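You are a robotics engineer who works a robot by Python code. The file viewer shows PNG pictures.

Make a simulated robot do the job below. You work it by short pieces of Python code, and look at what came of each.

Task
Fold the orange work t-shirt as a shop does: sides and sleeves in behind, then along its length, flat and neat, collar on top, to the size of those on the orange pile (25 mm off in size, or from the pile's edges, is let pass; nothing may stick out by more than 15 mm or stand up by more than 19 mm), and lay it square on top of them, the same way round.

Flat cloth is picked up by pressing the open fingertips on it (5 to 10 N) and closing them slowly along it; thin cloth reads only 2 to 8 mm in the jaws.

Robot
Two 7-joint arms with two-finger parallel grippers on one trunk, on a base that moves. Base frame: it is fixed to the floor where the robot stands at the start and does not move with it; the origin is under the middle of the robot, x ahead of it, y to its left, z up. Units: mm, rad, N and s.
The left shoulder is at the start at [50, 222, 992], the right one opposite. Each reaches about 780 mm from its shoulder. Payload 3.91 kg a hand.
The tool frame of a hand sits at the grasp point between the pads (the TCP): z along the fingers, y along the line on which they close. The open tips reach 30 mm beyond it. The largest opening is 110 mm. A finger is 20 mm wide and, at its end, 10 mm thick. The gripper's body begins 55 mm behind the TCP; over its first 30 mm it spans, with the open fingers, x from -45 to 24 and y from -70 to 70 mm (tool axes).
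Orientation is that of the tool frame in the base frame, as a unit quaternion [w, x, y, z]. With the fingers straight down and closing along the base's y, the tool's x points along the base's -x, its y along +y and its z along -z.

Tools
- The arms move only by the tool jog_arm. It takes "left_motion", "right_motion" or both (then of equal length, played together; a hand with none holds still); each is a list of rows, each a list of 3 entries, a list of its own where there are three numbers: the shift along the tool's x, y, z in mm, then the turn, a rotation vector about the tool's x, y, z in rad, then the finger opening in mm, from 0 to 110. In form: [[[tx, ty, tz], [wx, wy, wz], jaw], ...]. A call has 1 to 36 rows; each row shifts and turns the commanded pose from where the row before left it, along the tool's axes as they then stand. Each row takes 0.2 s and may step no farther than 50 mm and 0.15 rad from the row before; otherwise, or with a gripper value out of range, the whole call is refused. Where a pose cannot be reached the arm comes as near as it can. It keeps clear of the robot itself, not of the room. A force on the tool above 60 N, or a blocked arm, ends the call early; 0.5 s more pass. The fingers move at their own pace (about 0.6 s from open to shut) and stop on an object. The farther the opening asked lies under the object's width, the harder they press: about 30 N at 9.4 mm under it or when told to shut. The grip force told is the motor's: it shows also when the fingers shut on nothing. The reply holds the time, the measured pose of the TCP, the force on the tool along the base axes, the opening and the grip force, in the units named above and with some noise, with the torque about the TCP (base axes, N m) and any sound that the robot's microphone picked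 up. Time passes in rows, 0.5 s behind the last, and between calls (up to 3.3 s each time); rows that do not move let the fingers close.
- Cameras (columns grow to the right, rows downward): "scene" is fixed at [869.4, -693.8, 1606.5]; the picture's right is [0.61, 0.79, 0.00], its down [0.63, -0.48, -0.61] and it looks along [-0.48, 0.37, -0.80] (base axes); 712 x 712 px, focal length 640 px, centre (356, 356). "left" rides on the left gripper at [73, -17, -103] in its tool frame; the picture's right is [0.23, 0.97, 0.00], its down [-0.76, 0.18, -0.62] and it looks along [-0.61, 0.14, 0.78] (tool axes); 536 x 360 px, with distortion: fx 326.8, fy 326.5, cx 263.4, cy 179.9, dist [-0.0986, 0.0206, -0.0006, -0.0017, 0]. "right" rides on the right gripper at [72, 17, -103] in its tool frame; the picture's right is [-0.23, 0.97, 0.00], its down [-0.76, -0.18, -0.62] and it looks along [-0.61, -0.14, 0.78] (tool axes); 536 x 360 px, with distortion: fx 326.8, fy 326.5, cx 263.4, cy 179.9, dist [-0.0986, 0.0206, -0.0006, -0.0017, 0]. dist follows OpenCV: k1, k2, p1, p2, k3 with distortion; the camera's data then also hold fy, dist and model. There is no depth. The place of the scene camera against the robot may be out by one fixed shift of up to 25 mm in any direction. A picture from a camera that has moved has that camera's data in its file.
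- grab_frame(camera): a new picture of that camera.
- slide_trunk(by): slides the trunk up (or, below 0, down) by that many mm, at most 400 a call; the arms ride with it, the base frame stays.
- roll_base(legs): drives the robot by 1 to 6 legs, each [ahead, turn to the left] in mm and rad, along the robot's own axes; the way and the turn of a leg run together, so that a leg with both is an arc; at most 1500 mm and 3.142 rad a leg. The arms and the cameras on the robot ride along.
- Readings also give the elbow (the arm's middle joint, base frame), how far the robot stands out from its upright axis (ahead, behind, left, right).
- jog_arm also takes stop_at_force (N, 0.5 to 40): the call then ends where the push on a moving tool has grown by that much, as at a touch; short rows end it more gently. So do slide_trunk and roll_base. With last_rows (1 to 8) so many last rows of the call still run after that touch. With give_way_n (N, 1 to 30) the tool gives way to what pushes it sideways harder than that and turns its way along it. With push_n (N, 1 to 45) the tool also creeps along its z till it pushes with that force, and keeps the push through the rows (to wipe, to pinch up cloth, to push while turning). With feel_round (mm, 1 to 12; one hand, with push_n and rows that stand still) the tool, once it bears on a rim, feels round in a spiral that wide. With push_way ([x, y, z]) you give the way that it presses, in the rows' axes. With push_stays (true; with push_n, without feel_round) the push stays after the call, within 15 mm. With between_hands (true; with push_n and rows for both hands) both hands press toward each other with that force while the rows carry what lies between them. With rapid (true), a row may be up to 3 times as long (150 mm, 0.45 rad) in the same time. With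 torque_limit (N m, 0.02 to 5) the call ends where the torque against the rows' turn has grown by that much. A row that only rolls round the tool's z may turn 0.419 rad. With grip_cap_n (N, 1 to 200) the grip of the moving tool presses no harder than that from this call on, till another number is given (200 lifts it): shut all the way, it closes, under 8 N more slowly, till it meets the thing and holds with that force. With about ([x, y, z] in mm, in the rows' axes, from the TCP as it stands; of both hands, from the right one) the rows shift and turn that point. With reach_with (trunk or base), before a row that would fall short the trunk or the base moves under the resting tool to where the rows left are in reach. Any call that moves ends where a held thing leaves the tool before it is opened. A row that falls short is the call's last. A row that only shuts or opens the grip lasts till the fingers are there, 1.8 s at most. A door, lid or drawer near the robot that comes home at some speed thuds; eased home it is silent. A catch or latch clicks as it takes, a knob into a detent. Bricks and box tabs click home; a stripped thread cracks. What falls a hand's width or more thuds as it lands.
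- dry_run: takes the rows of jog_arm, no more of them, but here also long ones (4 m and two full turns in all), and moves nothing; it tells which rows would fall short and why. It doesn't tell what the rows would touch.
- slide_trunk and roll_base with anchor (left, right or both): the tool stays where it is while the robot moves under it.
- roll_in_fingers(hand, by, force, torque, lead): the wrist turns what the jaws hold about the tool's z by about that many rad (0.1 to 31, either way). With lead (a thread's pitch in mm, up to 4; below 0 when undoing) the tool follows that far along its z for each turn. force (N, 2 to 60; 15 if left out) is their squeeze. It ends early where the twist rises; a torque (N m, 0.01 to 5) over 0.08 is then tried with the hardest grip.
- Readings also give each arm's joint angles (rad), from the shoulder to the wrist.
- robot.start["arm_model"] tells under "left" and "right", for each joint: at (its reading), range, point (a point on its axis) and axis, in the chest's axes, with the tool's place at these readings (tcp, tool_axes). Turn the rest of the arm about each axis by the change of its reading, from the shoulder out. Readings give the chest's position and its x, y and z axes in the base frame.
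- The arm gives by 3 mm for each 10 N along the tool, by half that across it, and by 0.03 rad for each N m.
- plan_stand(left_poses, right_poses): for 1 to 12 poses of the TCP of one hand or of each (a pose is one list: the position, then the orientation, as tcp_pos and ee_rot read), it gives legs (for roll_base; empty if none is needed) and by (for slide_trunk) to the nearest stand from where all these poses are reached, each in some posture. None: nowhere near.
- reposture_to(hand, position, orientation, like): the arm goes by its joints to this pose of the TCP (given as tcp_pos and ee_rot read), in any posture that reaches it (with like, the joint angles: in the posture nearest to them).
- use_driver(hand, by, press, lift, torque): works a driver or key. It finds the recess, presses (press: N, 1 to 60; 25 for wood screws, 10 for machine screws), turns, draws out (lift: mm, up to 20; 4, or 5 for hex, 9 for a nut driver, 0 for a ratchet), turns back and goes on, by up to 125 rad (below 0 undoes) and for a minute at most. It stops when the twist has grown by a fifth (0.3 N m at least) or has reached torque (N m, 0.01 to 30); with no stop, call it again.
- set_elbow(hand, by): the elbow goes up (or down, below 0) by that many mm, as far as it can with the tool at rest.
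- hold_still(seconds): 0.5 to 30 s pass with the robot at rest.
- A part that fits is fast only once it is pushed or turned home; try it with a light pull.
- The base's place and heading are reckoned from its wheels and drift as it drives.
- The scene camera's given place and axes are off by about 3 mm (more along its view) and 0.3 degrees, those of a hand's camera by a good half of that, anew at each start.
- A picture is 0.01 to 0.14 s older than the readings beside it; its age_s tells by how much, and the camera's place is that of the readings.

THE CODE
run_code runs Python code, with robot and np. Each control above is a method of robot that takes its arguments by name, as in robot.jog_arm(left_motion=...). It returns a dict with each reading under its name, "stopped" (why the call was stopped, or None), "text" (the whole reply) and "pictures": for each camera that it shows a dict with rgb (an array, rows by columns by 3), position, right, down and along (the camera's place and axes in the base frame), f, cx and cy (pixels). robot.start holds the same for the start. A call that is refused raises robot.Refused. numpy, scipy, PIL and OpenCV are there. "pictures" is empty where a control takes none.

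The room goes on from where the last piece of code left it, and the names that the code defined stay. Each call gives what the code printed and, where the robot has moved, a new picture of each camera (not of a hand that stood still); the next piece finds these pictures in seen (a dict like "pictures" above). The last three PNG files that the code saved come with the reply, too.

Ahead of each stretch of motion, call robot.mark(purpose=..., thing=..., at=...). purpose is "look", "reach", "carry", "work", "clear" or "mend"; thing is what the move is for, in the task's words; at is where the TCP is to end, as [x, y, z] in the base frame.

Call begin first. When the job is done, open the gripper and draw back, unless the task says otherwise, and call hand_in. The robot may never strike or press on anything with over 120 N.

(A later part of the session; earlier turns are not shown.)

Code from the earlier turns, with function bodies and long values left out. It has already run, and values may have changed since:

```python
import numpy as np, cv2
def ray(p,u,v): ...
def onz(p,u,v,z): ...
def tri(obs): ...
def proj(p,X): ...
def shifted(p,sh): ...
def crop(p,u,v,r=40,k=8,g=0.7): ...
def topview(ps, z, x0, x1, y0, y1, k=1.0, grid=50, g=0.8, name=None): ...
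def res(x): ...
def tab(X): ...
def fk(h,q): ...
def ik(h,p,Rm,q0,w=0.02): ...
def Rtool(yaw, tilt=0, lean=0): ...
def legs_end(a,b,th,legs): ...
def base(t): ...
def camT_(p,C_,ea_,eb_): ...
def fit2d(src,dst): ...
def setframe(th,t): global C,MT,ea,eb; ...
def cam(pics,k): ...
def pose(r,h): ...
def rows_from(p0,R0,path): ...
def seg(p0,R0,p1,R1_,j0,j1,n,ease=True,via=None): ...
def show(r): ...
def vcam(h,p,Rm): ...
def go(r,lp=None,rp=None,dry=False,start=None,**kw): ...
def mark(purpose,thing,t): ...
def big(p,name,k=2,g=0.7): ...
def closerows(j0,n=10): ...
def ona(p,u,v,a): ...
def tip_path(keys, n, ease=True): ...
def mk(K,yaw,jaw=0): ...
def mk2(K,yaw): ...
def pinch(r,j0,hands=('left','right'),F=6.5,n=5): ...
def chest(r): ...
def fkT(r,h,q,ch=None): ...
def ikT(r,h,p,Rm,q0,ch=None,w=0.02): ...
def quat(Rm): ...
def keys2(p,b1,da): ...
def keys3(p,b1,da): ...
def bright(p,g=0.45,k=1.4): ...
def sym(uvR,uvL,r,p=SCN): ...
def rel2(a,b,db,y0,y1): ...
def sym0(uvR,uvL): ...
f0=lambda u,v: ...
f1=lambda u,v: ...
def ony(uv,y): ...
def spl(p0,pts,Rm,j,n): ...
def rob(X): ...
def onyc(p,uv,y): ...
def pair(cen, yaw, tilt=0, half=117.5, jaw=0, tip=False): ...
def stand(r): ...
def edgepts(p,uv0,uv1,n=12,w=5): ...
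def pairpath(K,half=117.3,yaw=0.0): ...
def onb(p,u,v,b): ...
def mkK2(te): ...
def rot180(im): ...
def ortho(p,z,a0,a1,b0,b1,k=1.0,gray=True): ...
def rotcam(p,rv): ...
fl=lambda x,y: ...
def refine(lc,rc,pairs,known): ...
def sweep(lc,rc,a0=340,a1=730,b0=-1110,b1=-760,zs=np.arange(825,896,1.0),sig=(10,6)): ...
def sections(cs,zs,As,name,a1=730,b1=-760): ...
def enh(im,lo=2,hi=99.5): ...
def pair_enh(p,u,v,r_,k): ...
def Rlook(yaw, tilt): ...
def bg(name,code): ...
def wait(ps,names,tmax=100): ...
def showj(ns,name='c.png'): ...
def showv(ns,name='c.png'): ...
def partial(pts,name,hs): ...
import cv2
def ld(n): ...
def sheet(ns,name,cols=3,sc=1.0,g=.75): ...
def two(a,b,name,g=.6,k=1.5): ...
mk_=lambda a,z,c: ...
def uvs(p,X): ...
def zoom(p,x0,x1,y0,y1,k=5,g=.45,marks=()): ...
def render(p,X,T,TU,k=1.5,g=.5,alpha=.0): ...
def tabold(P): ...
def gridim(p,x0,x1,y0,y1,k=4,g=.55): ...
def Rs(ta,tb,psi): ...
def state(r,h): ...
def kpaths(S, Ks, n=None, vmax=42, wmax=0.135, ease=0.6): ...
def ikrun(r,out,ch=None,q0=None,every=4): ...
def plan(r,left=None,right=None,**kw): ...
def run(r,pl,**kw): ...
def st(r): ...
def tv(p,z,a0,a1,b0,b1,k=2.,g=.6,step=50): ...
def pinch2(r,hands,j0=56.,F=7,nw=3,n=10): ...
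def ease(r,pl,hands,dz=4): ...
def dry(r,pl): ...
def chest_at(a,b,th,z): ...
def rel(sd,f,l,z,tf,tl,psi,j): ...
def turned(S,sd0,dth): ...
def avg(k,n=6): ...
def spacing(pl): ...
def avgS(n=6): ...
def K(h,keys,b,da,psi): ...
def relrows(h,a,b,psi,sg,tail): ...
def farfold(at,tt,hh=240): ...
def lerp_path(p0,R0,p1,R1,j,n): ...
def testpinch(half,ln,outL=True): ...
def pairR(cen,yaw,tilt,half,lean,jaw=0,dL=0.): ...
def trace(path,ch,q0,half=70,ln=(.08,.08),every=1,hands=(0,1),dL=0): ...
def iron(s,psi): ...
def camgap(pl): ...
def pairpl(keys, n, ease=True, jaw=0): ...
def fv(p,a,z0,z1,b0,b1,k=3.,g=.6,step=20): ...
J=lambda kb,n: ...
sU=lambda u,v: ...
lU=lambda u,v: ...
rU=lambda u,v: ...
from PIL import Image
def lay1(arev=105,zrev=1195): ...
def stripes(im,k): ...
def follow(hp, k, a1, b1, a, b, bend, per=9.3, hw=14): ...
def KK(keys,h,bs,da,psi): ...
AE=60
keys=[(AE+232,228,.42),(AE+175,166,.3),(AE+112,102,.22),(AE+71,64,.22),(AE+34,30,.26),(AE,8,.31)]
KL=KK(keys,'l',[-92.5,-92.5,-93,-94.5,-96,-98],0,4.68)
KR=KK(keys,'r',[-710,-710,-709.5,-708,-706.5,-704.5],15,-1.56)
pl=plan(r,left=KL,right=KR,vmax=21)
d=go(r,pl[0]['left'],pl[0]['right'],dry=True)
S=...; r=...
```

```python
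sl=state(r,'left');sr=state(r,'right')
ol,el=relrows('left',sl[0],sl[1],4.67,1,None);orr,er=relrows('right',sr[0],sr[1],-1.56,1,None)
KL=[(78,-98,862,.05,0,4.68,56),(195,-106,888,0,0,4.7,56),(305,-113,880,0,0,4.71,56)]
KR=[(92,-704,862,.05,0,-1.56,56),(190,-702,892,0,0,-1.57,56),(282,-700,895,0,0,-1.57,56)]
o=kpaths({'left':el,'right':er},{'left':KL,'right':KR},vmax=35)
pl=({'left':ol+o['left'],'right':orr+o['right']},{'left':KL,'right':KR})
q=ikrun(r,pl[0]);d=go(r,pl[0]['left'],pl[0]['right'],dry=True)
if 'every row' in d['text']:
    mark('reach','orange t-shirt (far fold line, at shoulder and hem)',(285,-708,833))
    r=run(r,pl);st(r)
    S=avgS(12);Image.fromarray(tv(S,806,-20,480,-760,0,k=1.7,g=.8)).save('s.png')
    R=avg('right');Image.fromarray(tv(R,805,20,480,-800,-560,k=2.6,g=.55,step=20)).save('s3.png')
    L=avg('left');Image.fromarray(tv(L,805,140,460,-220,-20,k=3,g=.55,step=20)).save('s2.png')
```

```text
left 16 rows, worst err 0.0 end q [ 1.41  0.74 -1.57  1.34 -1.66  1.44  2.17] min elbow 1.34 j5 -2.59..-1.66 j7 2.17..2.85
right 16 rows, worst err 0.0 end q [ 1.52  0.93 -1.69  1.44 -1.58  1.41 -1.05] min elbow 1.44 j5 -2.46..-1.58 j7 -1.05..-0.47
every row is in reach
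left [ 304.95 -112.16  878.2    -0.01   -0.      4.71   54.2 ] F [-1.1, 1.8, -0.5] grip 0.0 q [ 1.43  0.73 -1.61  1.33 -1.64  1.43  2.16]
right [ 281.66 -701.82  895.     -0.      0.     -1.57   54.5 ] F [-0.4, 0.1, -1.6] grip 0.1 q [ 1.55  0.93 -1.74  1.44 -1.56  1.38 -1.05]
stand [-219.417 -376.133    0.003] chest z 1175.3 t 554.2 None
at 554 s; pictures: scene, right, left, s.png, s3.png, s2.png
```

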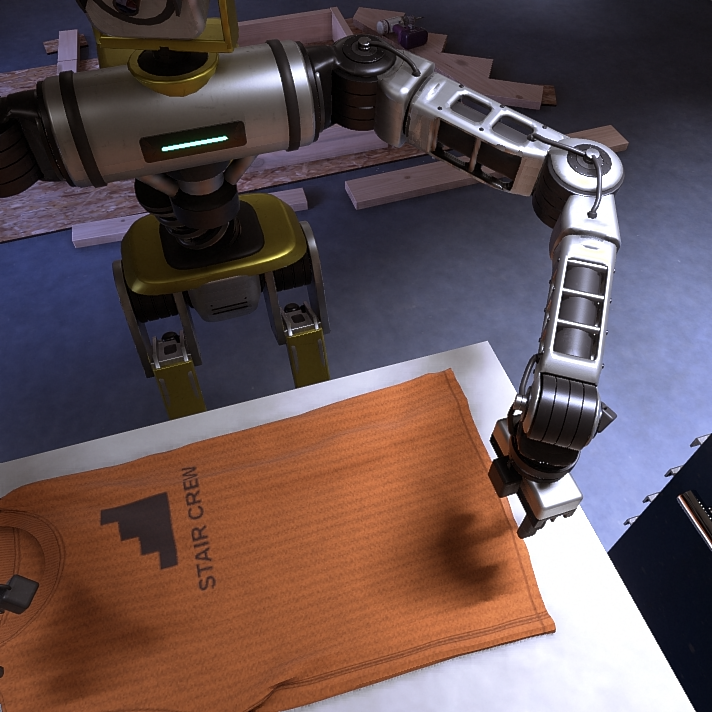

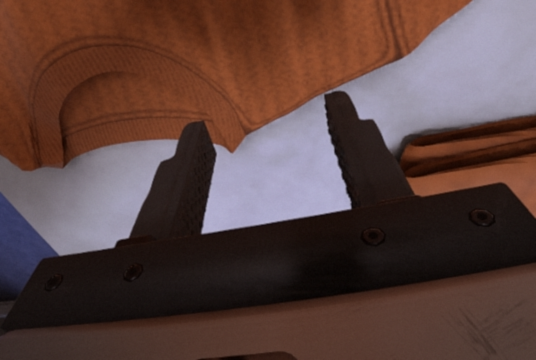

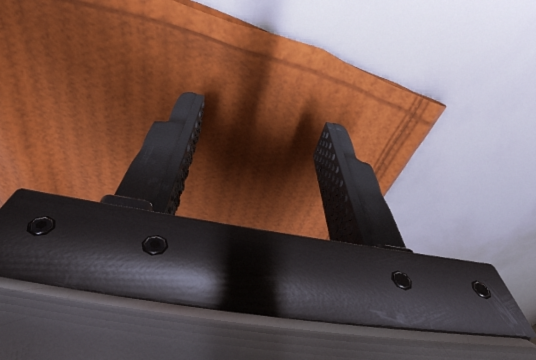

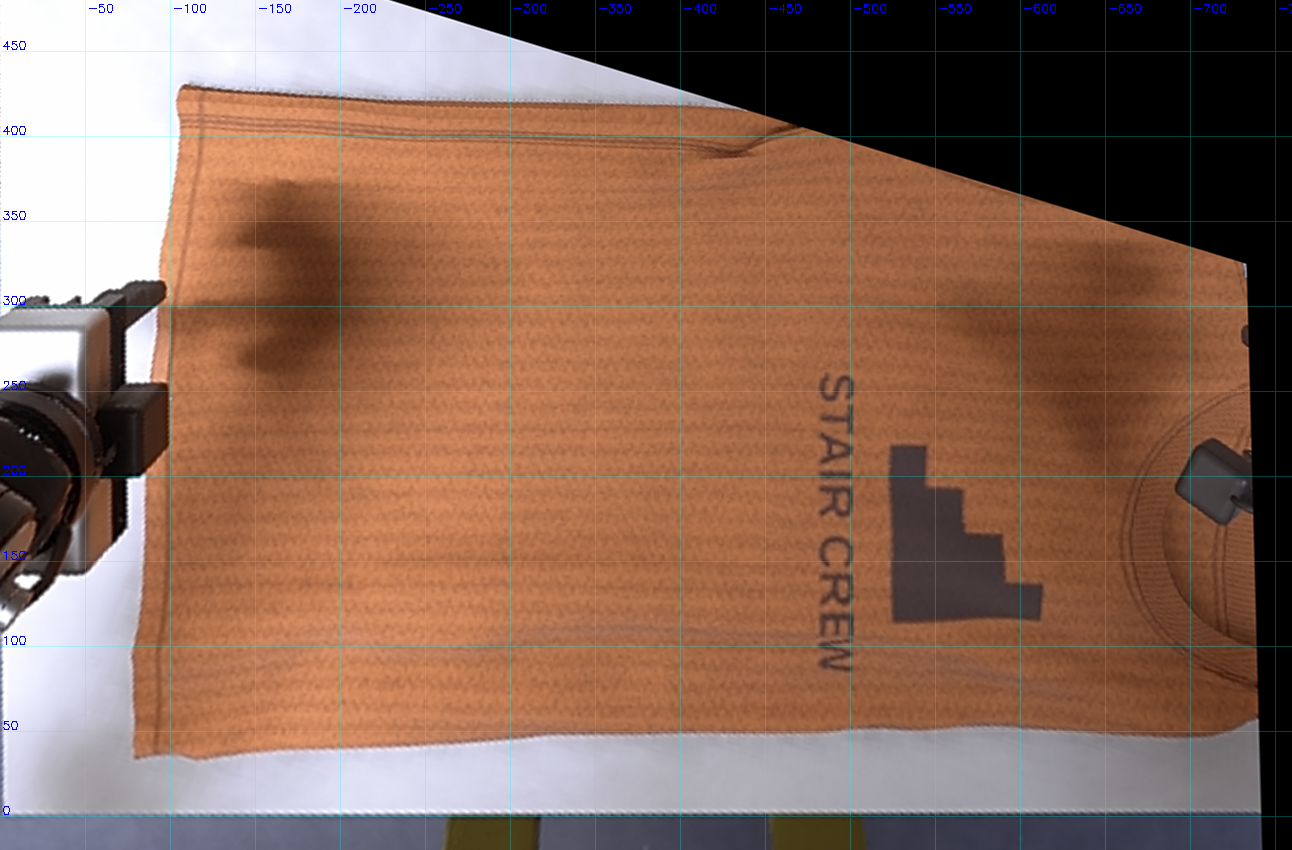

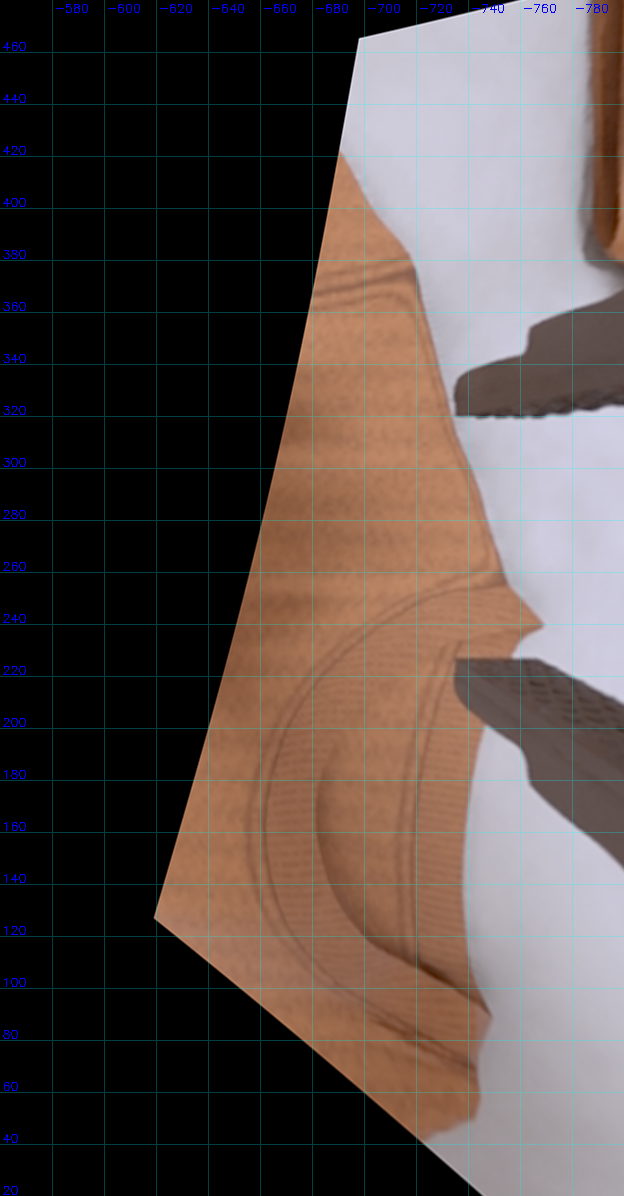

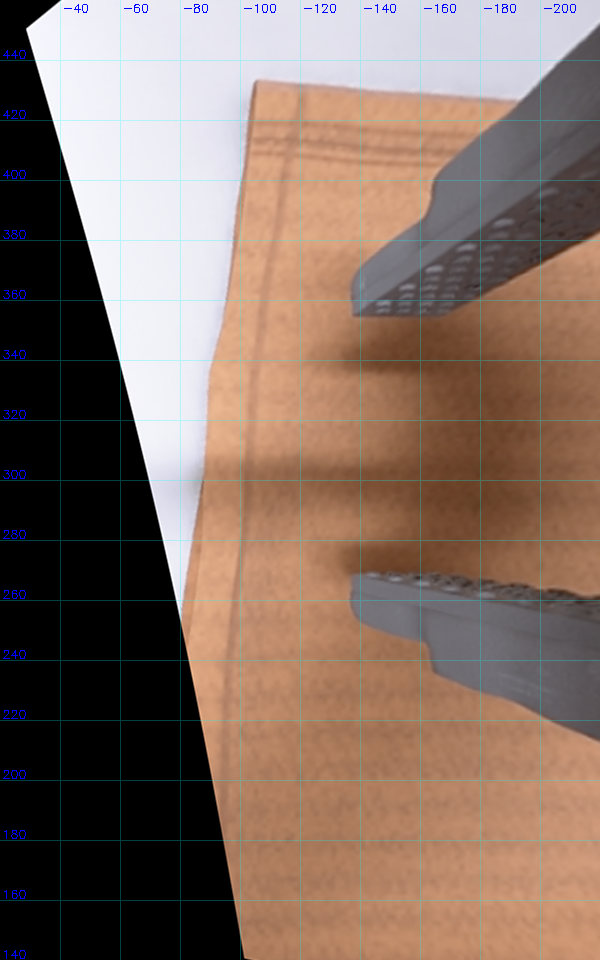

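```python
KL=[(312,-111,838,0,0,4.68,54),(312,-111,807,0,0,4.68,54)]
KR=[(290,-716,842,0,0,-1.6,54),(290,-717,807.5,0,0,-1.6,54)]
pl=plan(r,left=KL,right=KR,vmax=24);q=ikrun(r,pl[0])
mark('reach','orange t-shirt (far fold line, at shoulder and hem)',(290,-717,833))
r=run(r,pl);st(r)
print([np.round(pose(r,h)[1][:,1],2) for h in('left','right')])
R=avg('right',3);Image.fromarray(tv(R,806,200,400,-780,-660,k=5,g=.55,step=20)).save('s3.png')
L=avg('left',3);Image.fromarray(tv(L,806,240,440,-180,-60,k=5,g=.55,step=20)).save('s2.png')
```

```text
left 5 rows, worst err 0.0 end q [ 1.31  0.66 -1.64  1.19 -1.68  1.28  2.08] min elbow 1.19 j5 -1.68..-1.64 j7 2.08..2.14
right 5 rows, worst err 0.0 end q [ 1.38  0.86 -1.78  1.26 -1.58  1.2  -1.12] min elbow 1.26 j5 -1.58..-1.56 j7 -1.12..-1.07
left [ 312.42 -110.63  807.2     0.      0.      4.68   54.2 ] F [-1.9, 2.3, -0.4] grip 0.1 q [ 1.31  0.66 -1.63  1.19 -1.69  1.29  2.08]
right [ 290.52 -717.47  806.8    -0.      0.     -1.6    54.5 ] F [0.6, -0.6, 0.8] grip 0.1 q [ 1.37  0.86 -1.76  1.25 -1.59  1.21 -1.13]
stand [-219.417 -376.133    0.003] chest z 1175.2 t 555.7 None
[array([ 1.  , -0.03,  0.  ]), array([ 1.  , -0.03, -0.  ])]
at 556 s; pictures: scene, right, left, s3.png, s2.png
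```

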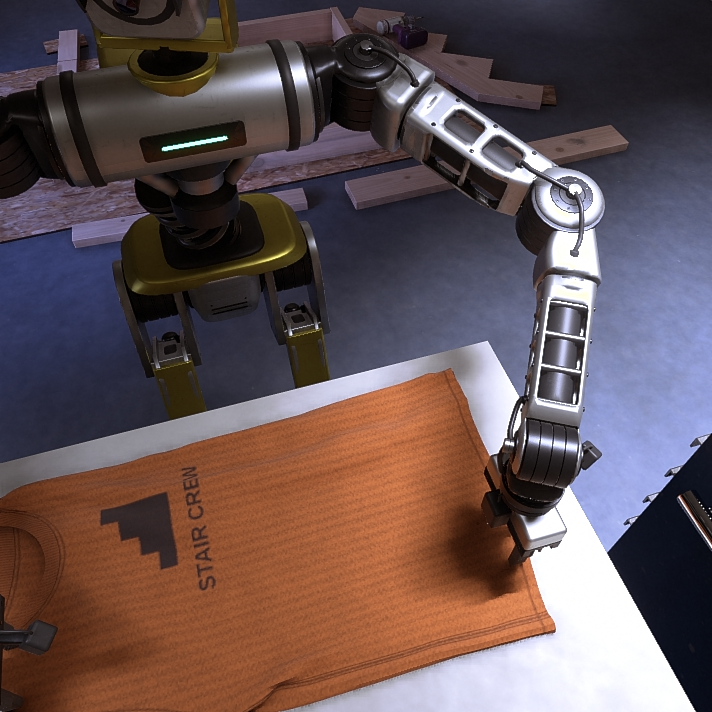

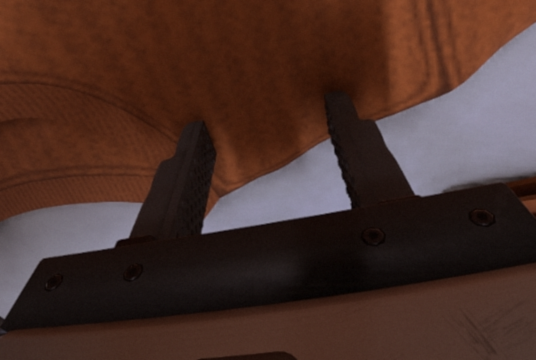

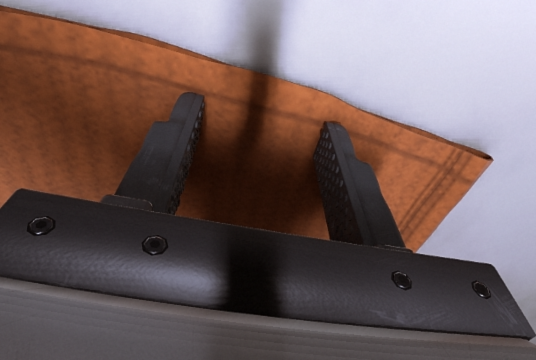

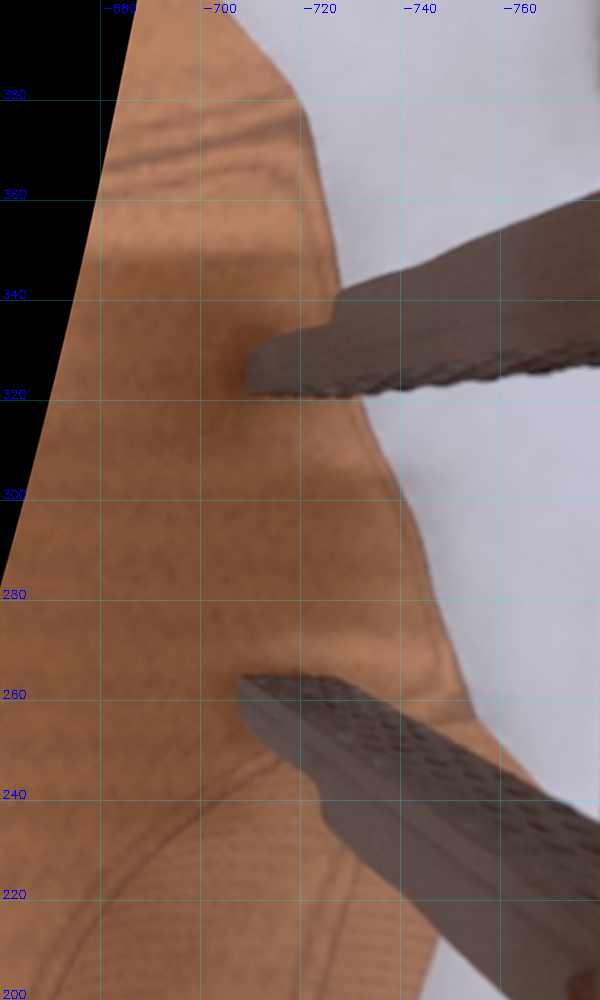

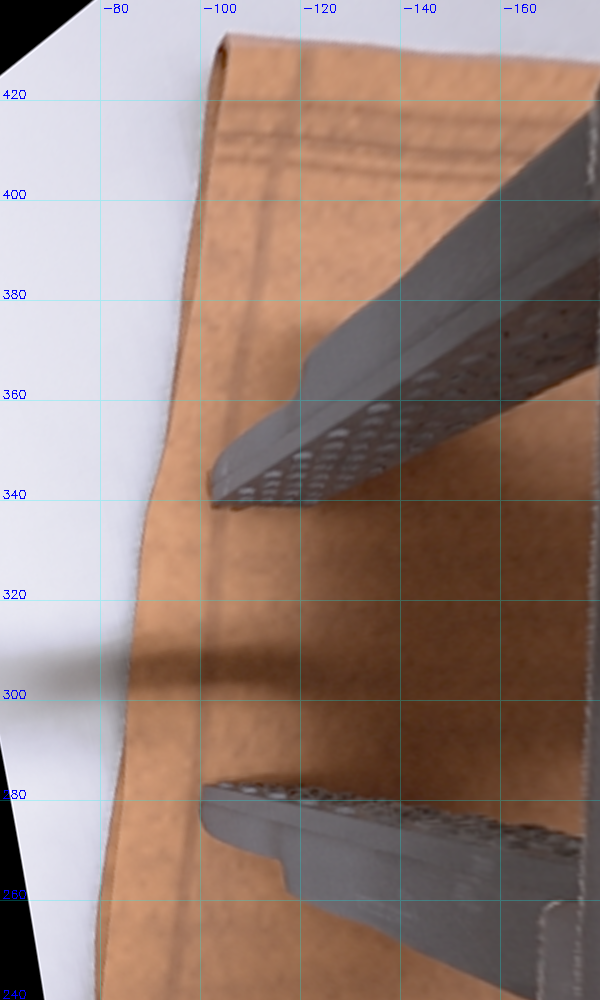

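```python
mark('work','far side and sleeve of the t-shirt (pinch the fold line)',(266,-717,833))
n=8;rows=[[[0,0,0],[0,0,0],54.]]*4+[[[0,-25/n,0],[0,0,0],float(54*(1-(i+1)/n))] for i in range(n)]+[[[0,0,0],[0,0,0],0]]*2
r=robot.jog_arm(left_motion=rows,right_motion=rows,push_n=7);st(r)
S=avgS(6);Image.fromarray(tv(S,806,-20,480,-760,0,k=1.7,g=.8)).save('s.png')
L=avg('left',3);R=avg('right',3)
Image.fromarray(np.vstack([cv2.resize(np.clip(255*(X['rgb']/170)**.6,0,255).astype(np.uint8),None,fx=1.8,fy=1.8,interpolation=cv2.INTER_CUBIC) for X in(L,R)])).save('s2.png')
```

```text
left [ 289.4  -110.58  801.      0.01    0.      4.68    3.8 ] F [0.2, 1.0, 9.1] grip 29.7 q [ 1.29  0.73 -1.64  1.33 -1.73  1.26  2.16]
right [ 267.85 -715.77  802.6     0.01    0.     -1.6     4.1 ] F [3.0, -1.0, 7.5] grip 26.6 q [ 1.36  0.93 -1.77  1.38 -1.63  1.18 -1.05]
stand [-219.417 -376.133    0.003] chest z 1175.3 t 558.7 None
at 559 s; pictures: scene, right, left, s.png, s2.png
```

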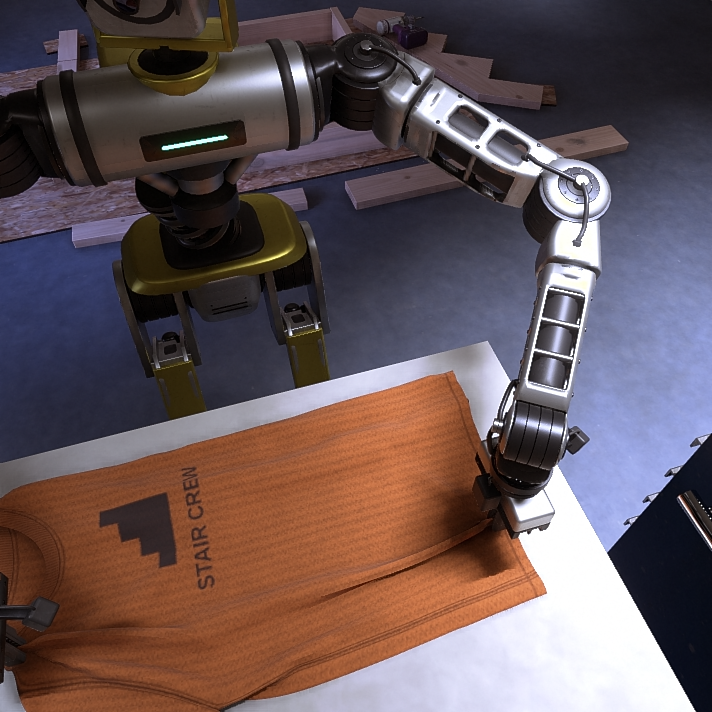

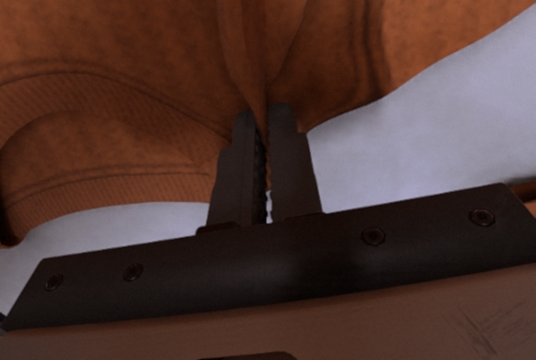

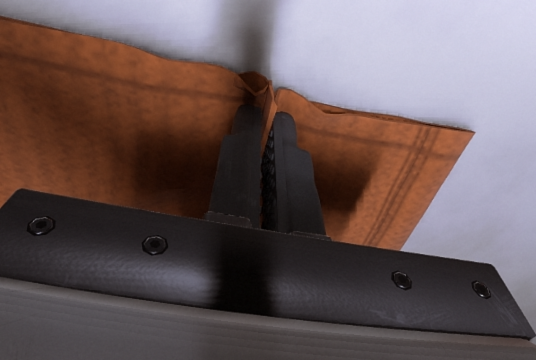

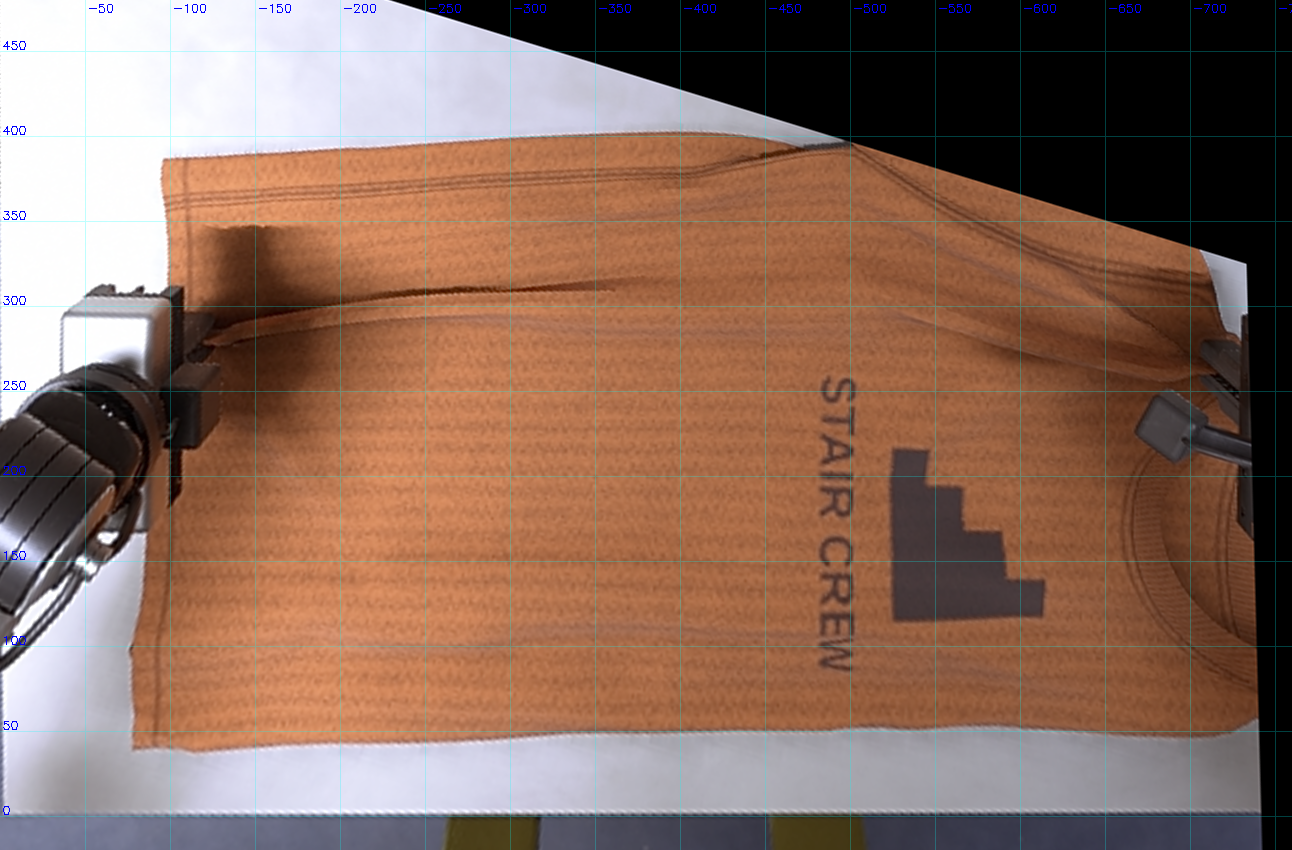

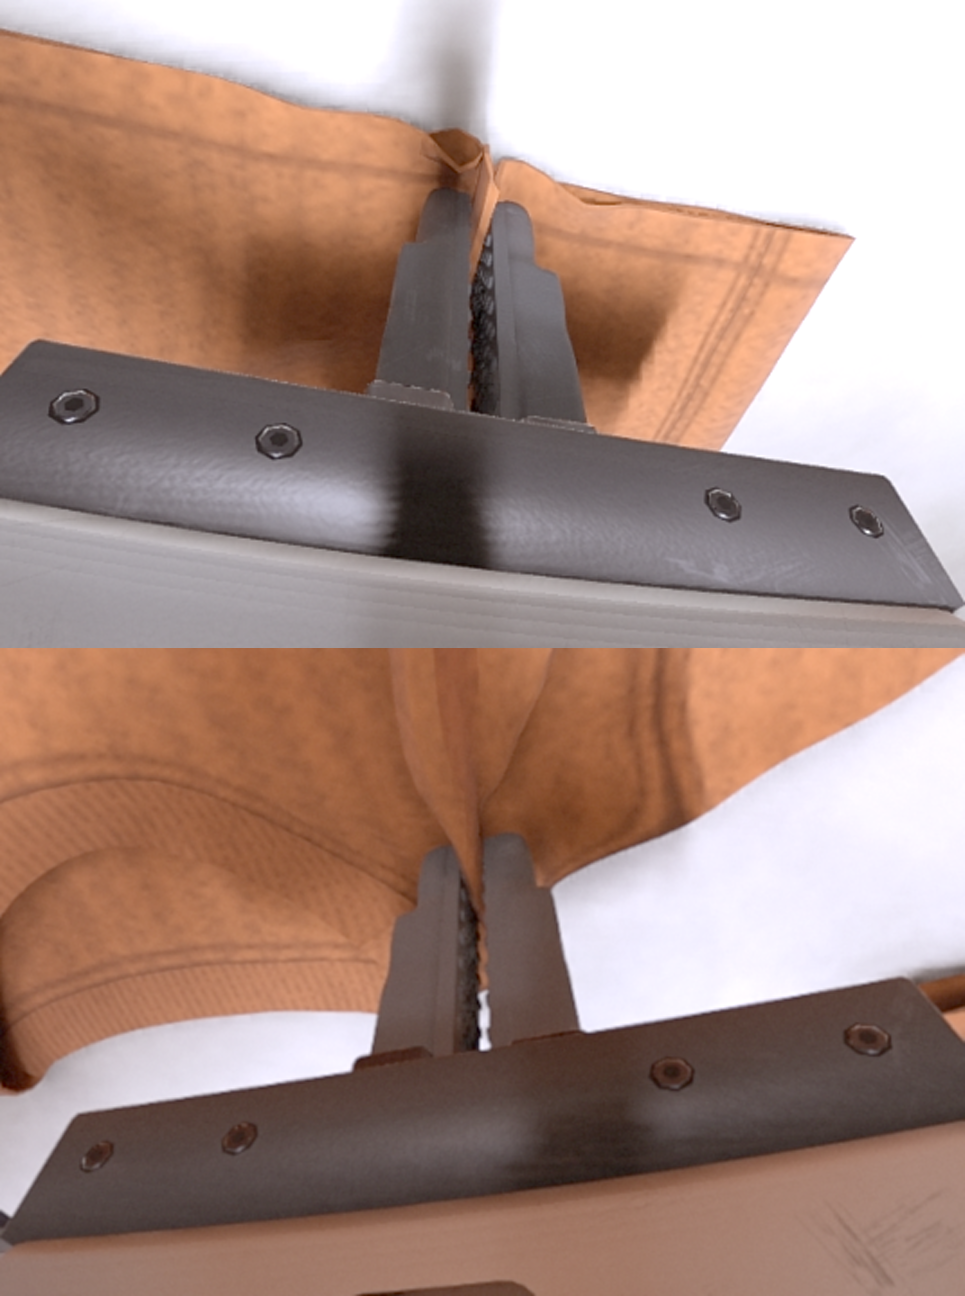

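```python
KL=[(256,-109.5,847,-.02,0,4.68,0),(160,-106.5,947,-.08,0,4.68,0),(58,-104.5,1050,-.14,0,4.68,0)]
KR=[(238,-717,844,-.02,0,-1.6,0),(155,-720,937,-.08,0,-1.59,0),(64,-722,1032,-.14,0,-1.58,0)]
pl=plan(r,left=KL,right=KR,vmax=28);pl=ease(r,pl,('left','right'))
q=ikrun(r,pl[0]);print(spacing(pl));d=go(r,pl[0]['left'],pl[0]['right'],dry=True)
if 'every row' in d['text']:
    mark('work','far side and sleeve of the t-shirt (fold in behind)',(68,-722,1062))
    r=run(r,pl);st(r)
    S=avgS(6);Image.fromarray(cv2.resize(np.clip(255*(S['rgb'][230:640,0:560]/200)**.6,0,255).astype(np.uint8),None,fx=2.3,fy=2.3,interpolation=cv2.INTER_CUBIC)).save('s.png')
    L=avg('left',3);R=avg('right',3)
    Image.fromarray(np.vstack([cv2.resize(np.clip(255*(X['rgb']/170)**.6,0,255).astype(np.uint8),None,fx=1.8,fy=1.8,interpolation=cv2.INTER_CUBIC) for X in(L,R)])).save('s2.png')
```

```text
left 19 rows, worst err 0.0 end q [ 1.75  1.27 -1.39  2.28 -1.17  1.87  2.6 ] min elbow 1.33 j5 -1.73..-1.17 j7 2.16..2.60
right 19 rows, worst err 0.0 end q [ 1.82  1.5  -1.54  2.2  -1.29  1.89 -0.81] min elbow 1.39 j5 -1.63..-1.29 j7 -1.05..-0.81
[606, 606, 606, 606, 607, 607, 608, 609, 610, 612, 613, 614, 615, 615, 616, 617, 617, 618, 618]
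every row is in reach
left [  58.29 -104.92 1048.21   -0.14    0.      4.68    3.5 ] F [-1.1, -2.2, -1.3] grip 29.6 q [ 1.7   1.27 -1.34  2.28 -1.18  1.88  2.61]
right [  63.22 -722.88 1028.8    -0.14   -0.     -1.58    4.1 ] F [0.5, -0.6, -2.1] grip 25.8 q [ 1.75  1.51 -1.48  2.21 -1.3   1.88 -0.81]
stand [-219.511 -376.165    0.003] chest z 1175.1 t 563.0 None
at 564 s; pictures: scene, right, left, s.png, s2.png
```

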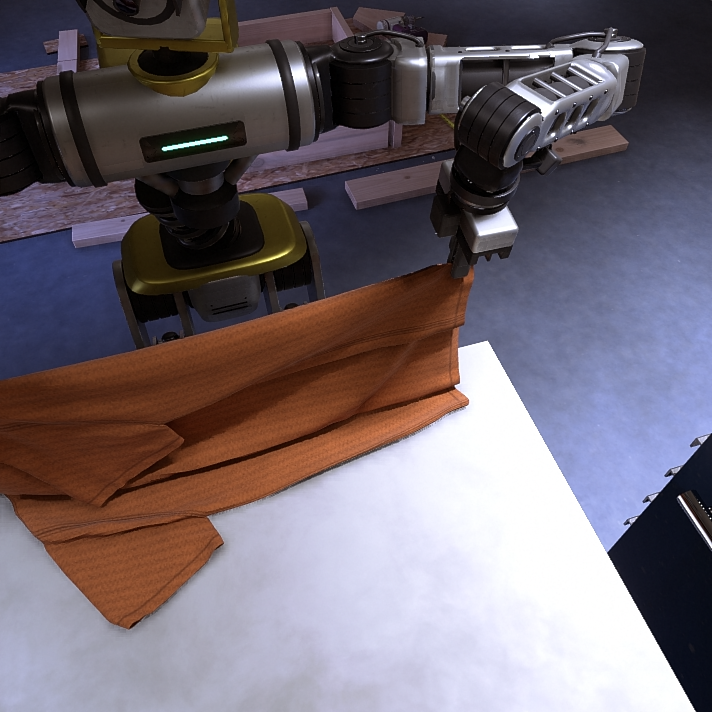

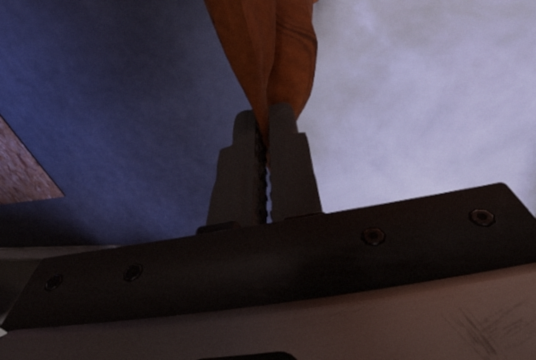

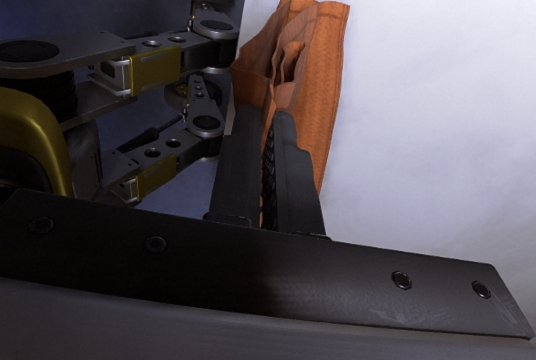

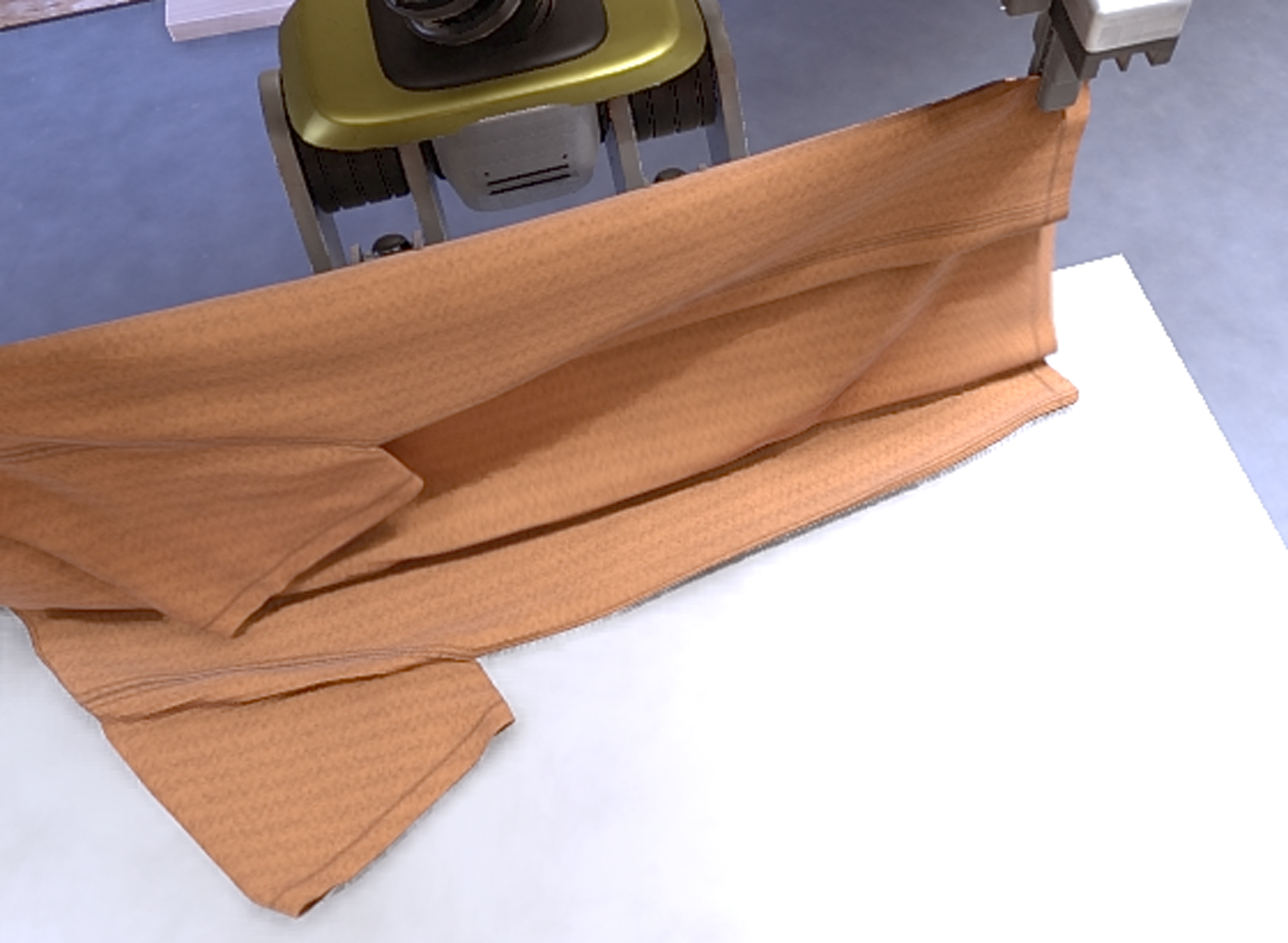

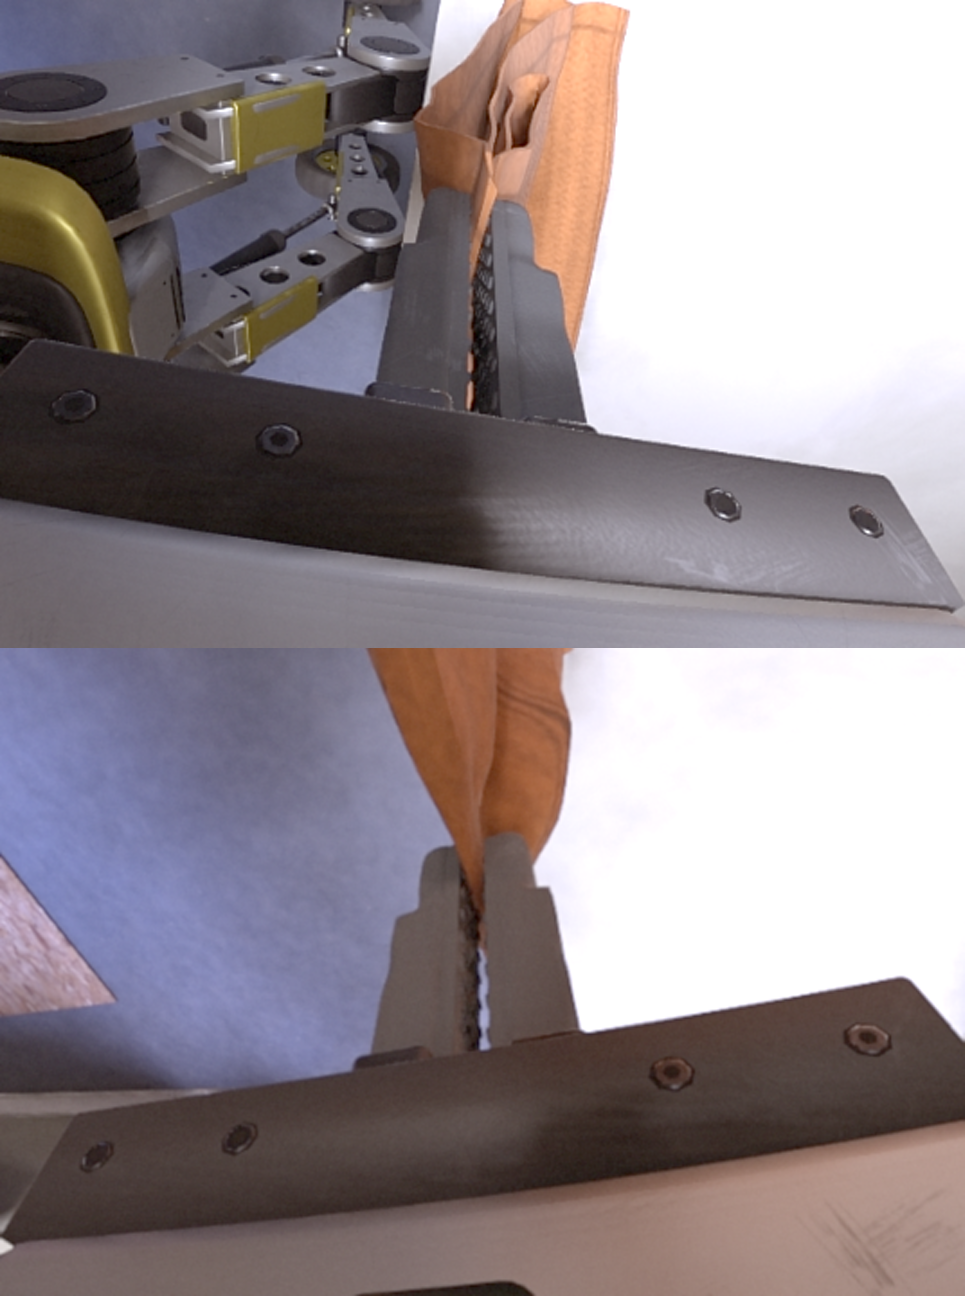

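```python
print('near tip',np.round(onz(S,130,628,805)),'cuff in',np.round(onz(S,223,543,805)),'armpit',np.round(onz(S,207,517,805)),'hem',np.round(onz(S,468,403,805)))
print('far tip',[np.round(ona(S,101,507,a)) for a in(60,70,80,90,100)])
print('far cuff in',[np.round(ona(S,184,441,a)) for a in(70,80,90,100)])
print('loop line',[np.round(onz(S,u,v,808)) for u,v in((30,497),(130,488),(300,440),(452,388))])
Image.fromarray(cv2.resize(np.clip(255*(avgS(10)['rgb'][400:560,0:220]/170)**.7,0,255).astype(np.uint8),None,fx=5.5,fy=5.5,interpolation=cv2.INTER_CUBIC)).save('s.png')
```

```text
near tip [ 278. -588.  805.] cuff in [ 207. -464.  805.] armpit [ 166. -478.  805.] hem [102. -78. 805.]
far tip [array([  60., -636.,  713.]), array([  70., -631.,  731.]), array([  80., -626.,  749.]), array([  90., -621.,  768.]), array([ 100., -616.,  786.])]
far cuff in [array([  70., -486.,  848.]), array([  80., -484.,  864.]), array([  90., -482.,  880.]), array([ 100., -480.,  896.])]
loop line [array([  70., -700.,  808.]), array([  96., -571.,  808.]), array([  91., -333.,  808.]), array([ 72., -92., 808.])]
at 564 s; pictures: s.png
```

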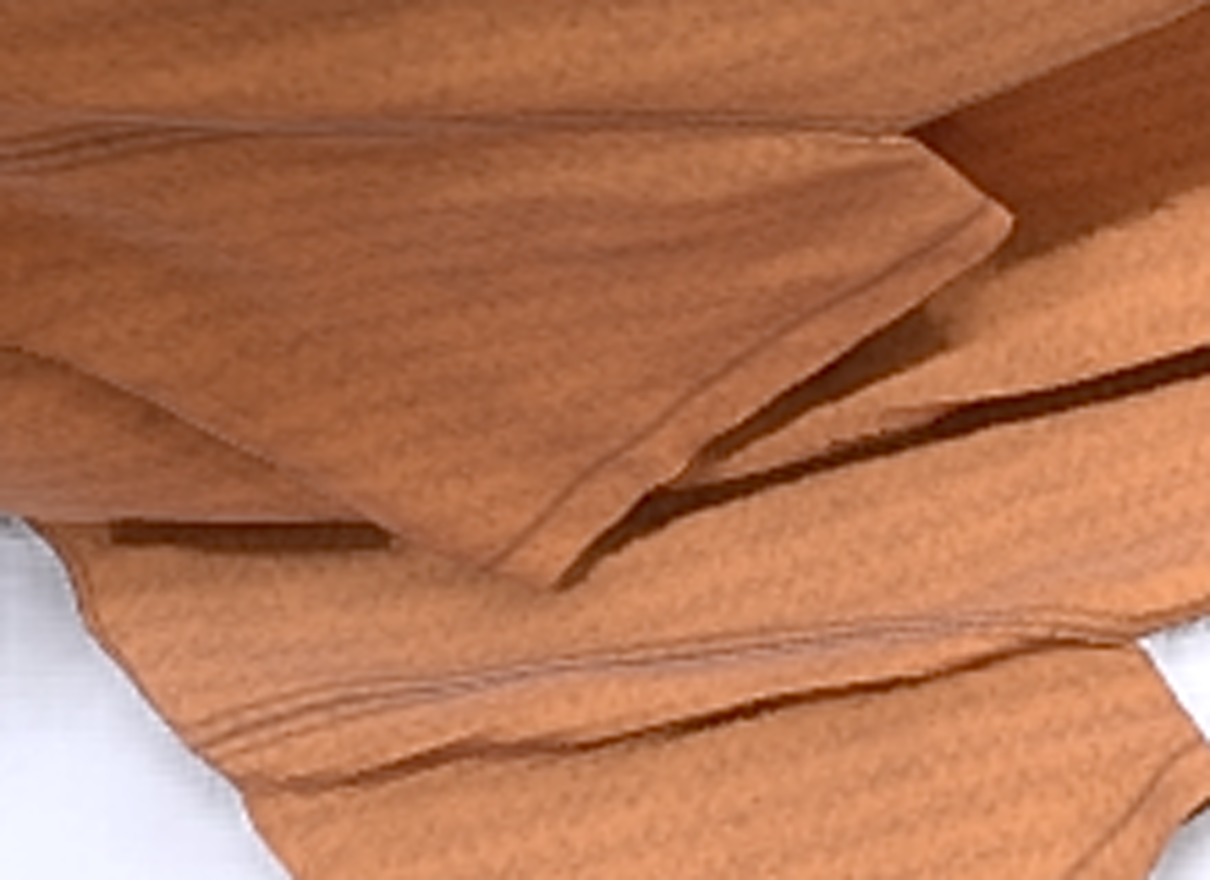

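```python
KL=[(62,-103,1050,-.13,0,4.68,0),(92,-103,1046,-.1,0,4.68,0)]
KR=[(66,-724,1056,-.13,0,-1.58,0),(108,-724,1052,-.1,0,-1.58,0)]
pl=plan(r,left=KL,right=KR,vmax=14);q=ikrun(r,pl[0]);d=go(r,pl[0]['left'],pl[0]['right'],dry=True)
if 'every row' in d['text']:
    mark('work','far side and sleeve of the t-shirt (fold in behind)',(278,-718,840))
    r=run(r,pl);st(r)
    S=avgS(6);Image.fromarray(cv2.resize(np.clip(255*(S['rgb'][230:640,0:560]/200)**.6,0,255).astype(np.uint8),None,fx=2.3,fy=2.3,interpolation=cv2.INTER_CUBIC)).save('s.png')
```

```text
left 7 rows, worst err 0.0 end q [ 1.68  1.22 -1.35  2.19 -1.26  1.86  2.55] min elbow 2.19 j5 -1.26..-1.18 j7 2.55..2.61
right 7 rows, worst err 0.0 end q [ 1.78  1.39 -1.46  2.05 -1.32  1.91 -0.84] min elbow 2.05 j5 -1.32..-1.25 j7 -0.84..-0.80
every row is in reach
left [  92.26 -102.29 1045.67   -0.11   -0.      4.68    3.5 ] F [-0.8, 0.0, -2.2] grip 30.3 q [ 1.73  1.23 -1.4   2.18 -1.25  1.85  2.55]
right [ 107.63 -723.5  1051.38   -0.11   -0.     -1.58    4.1 ] F [0.4, 0.7, -1.2] grip 26.1 q [ 1.86  1.38 -1.54  2.04 -1.3   1.9  -0.84]
stand [-219.511 -376.165    0.003] chest z 1173.5 t 565.9 None
at 567 s; pictures: scene, right, left, s.png
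```

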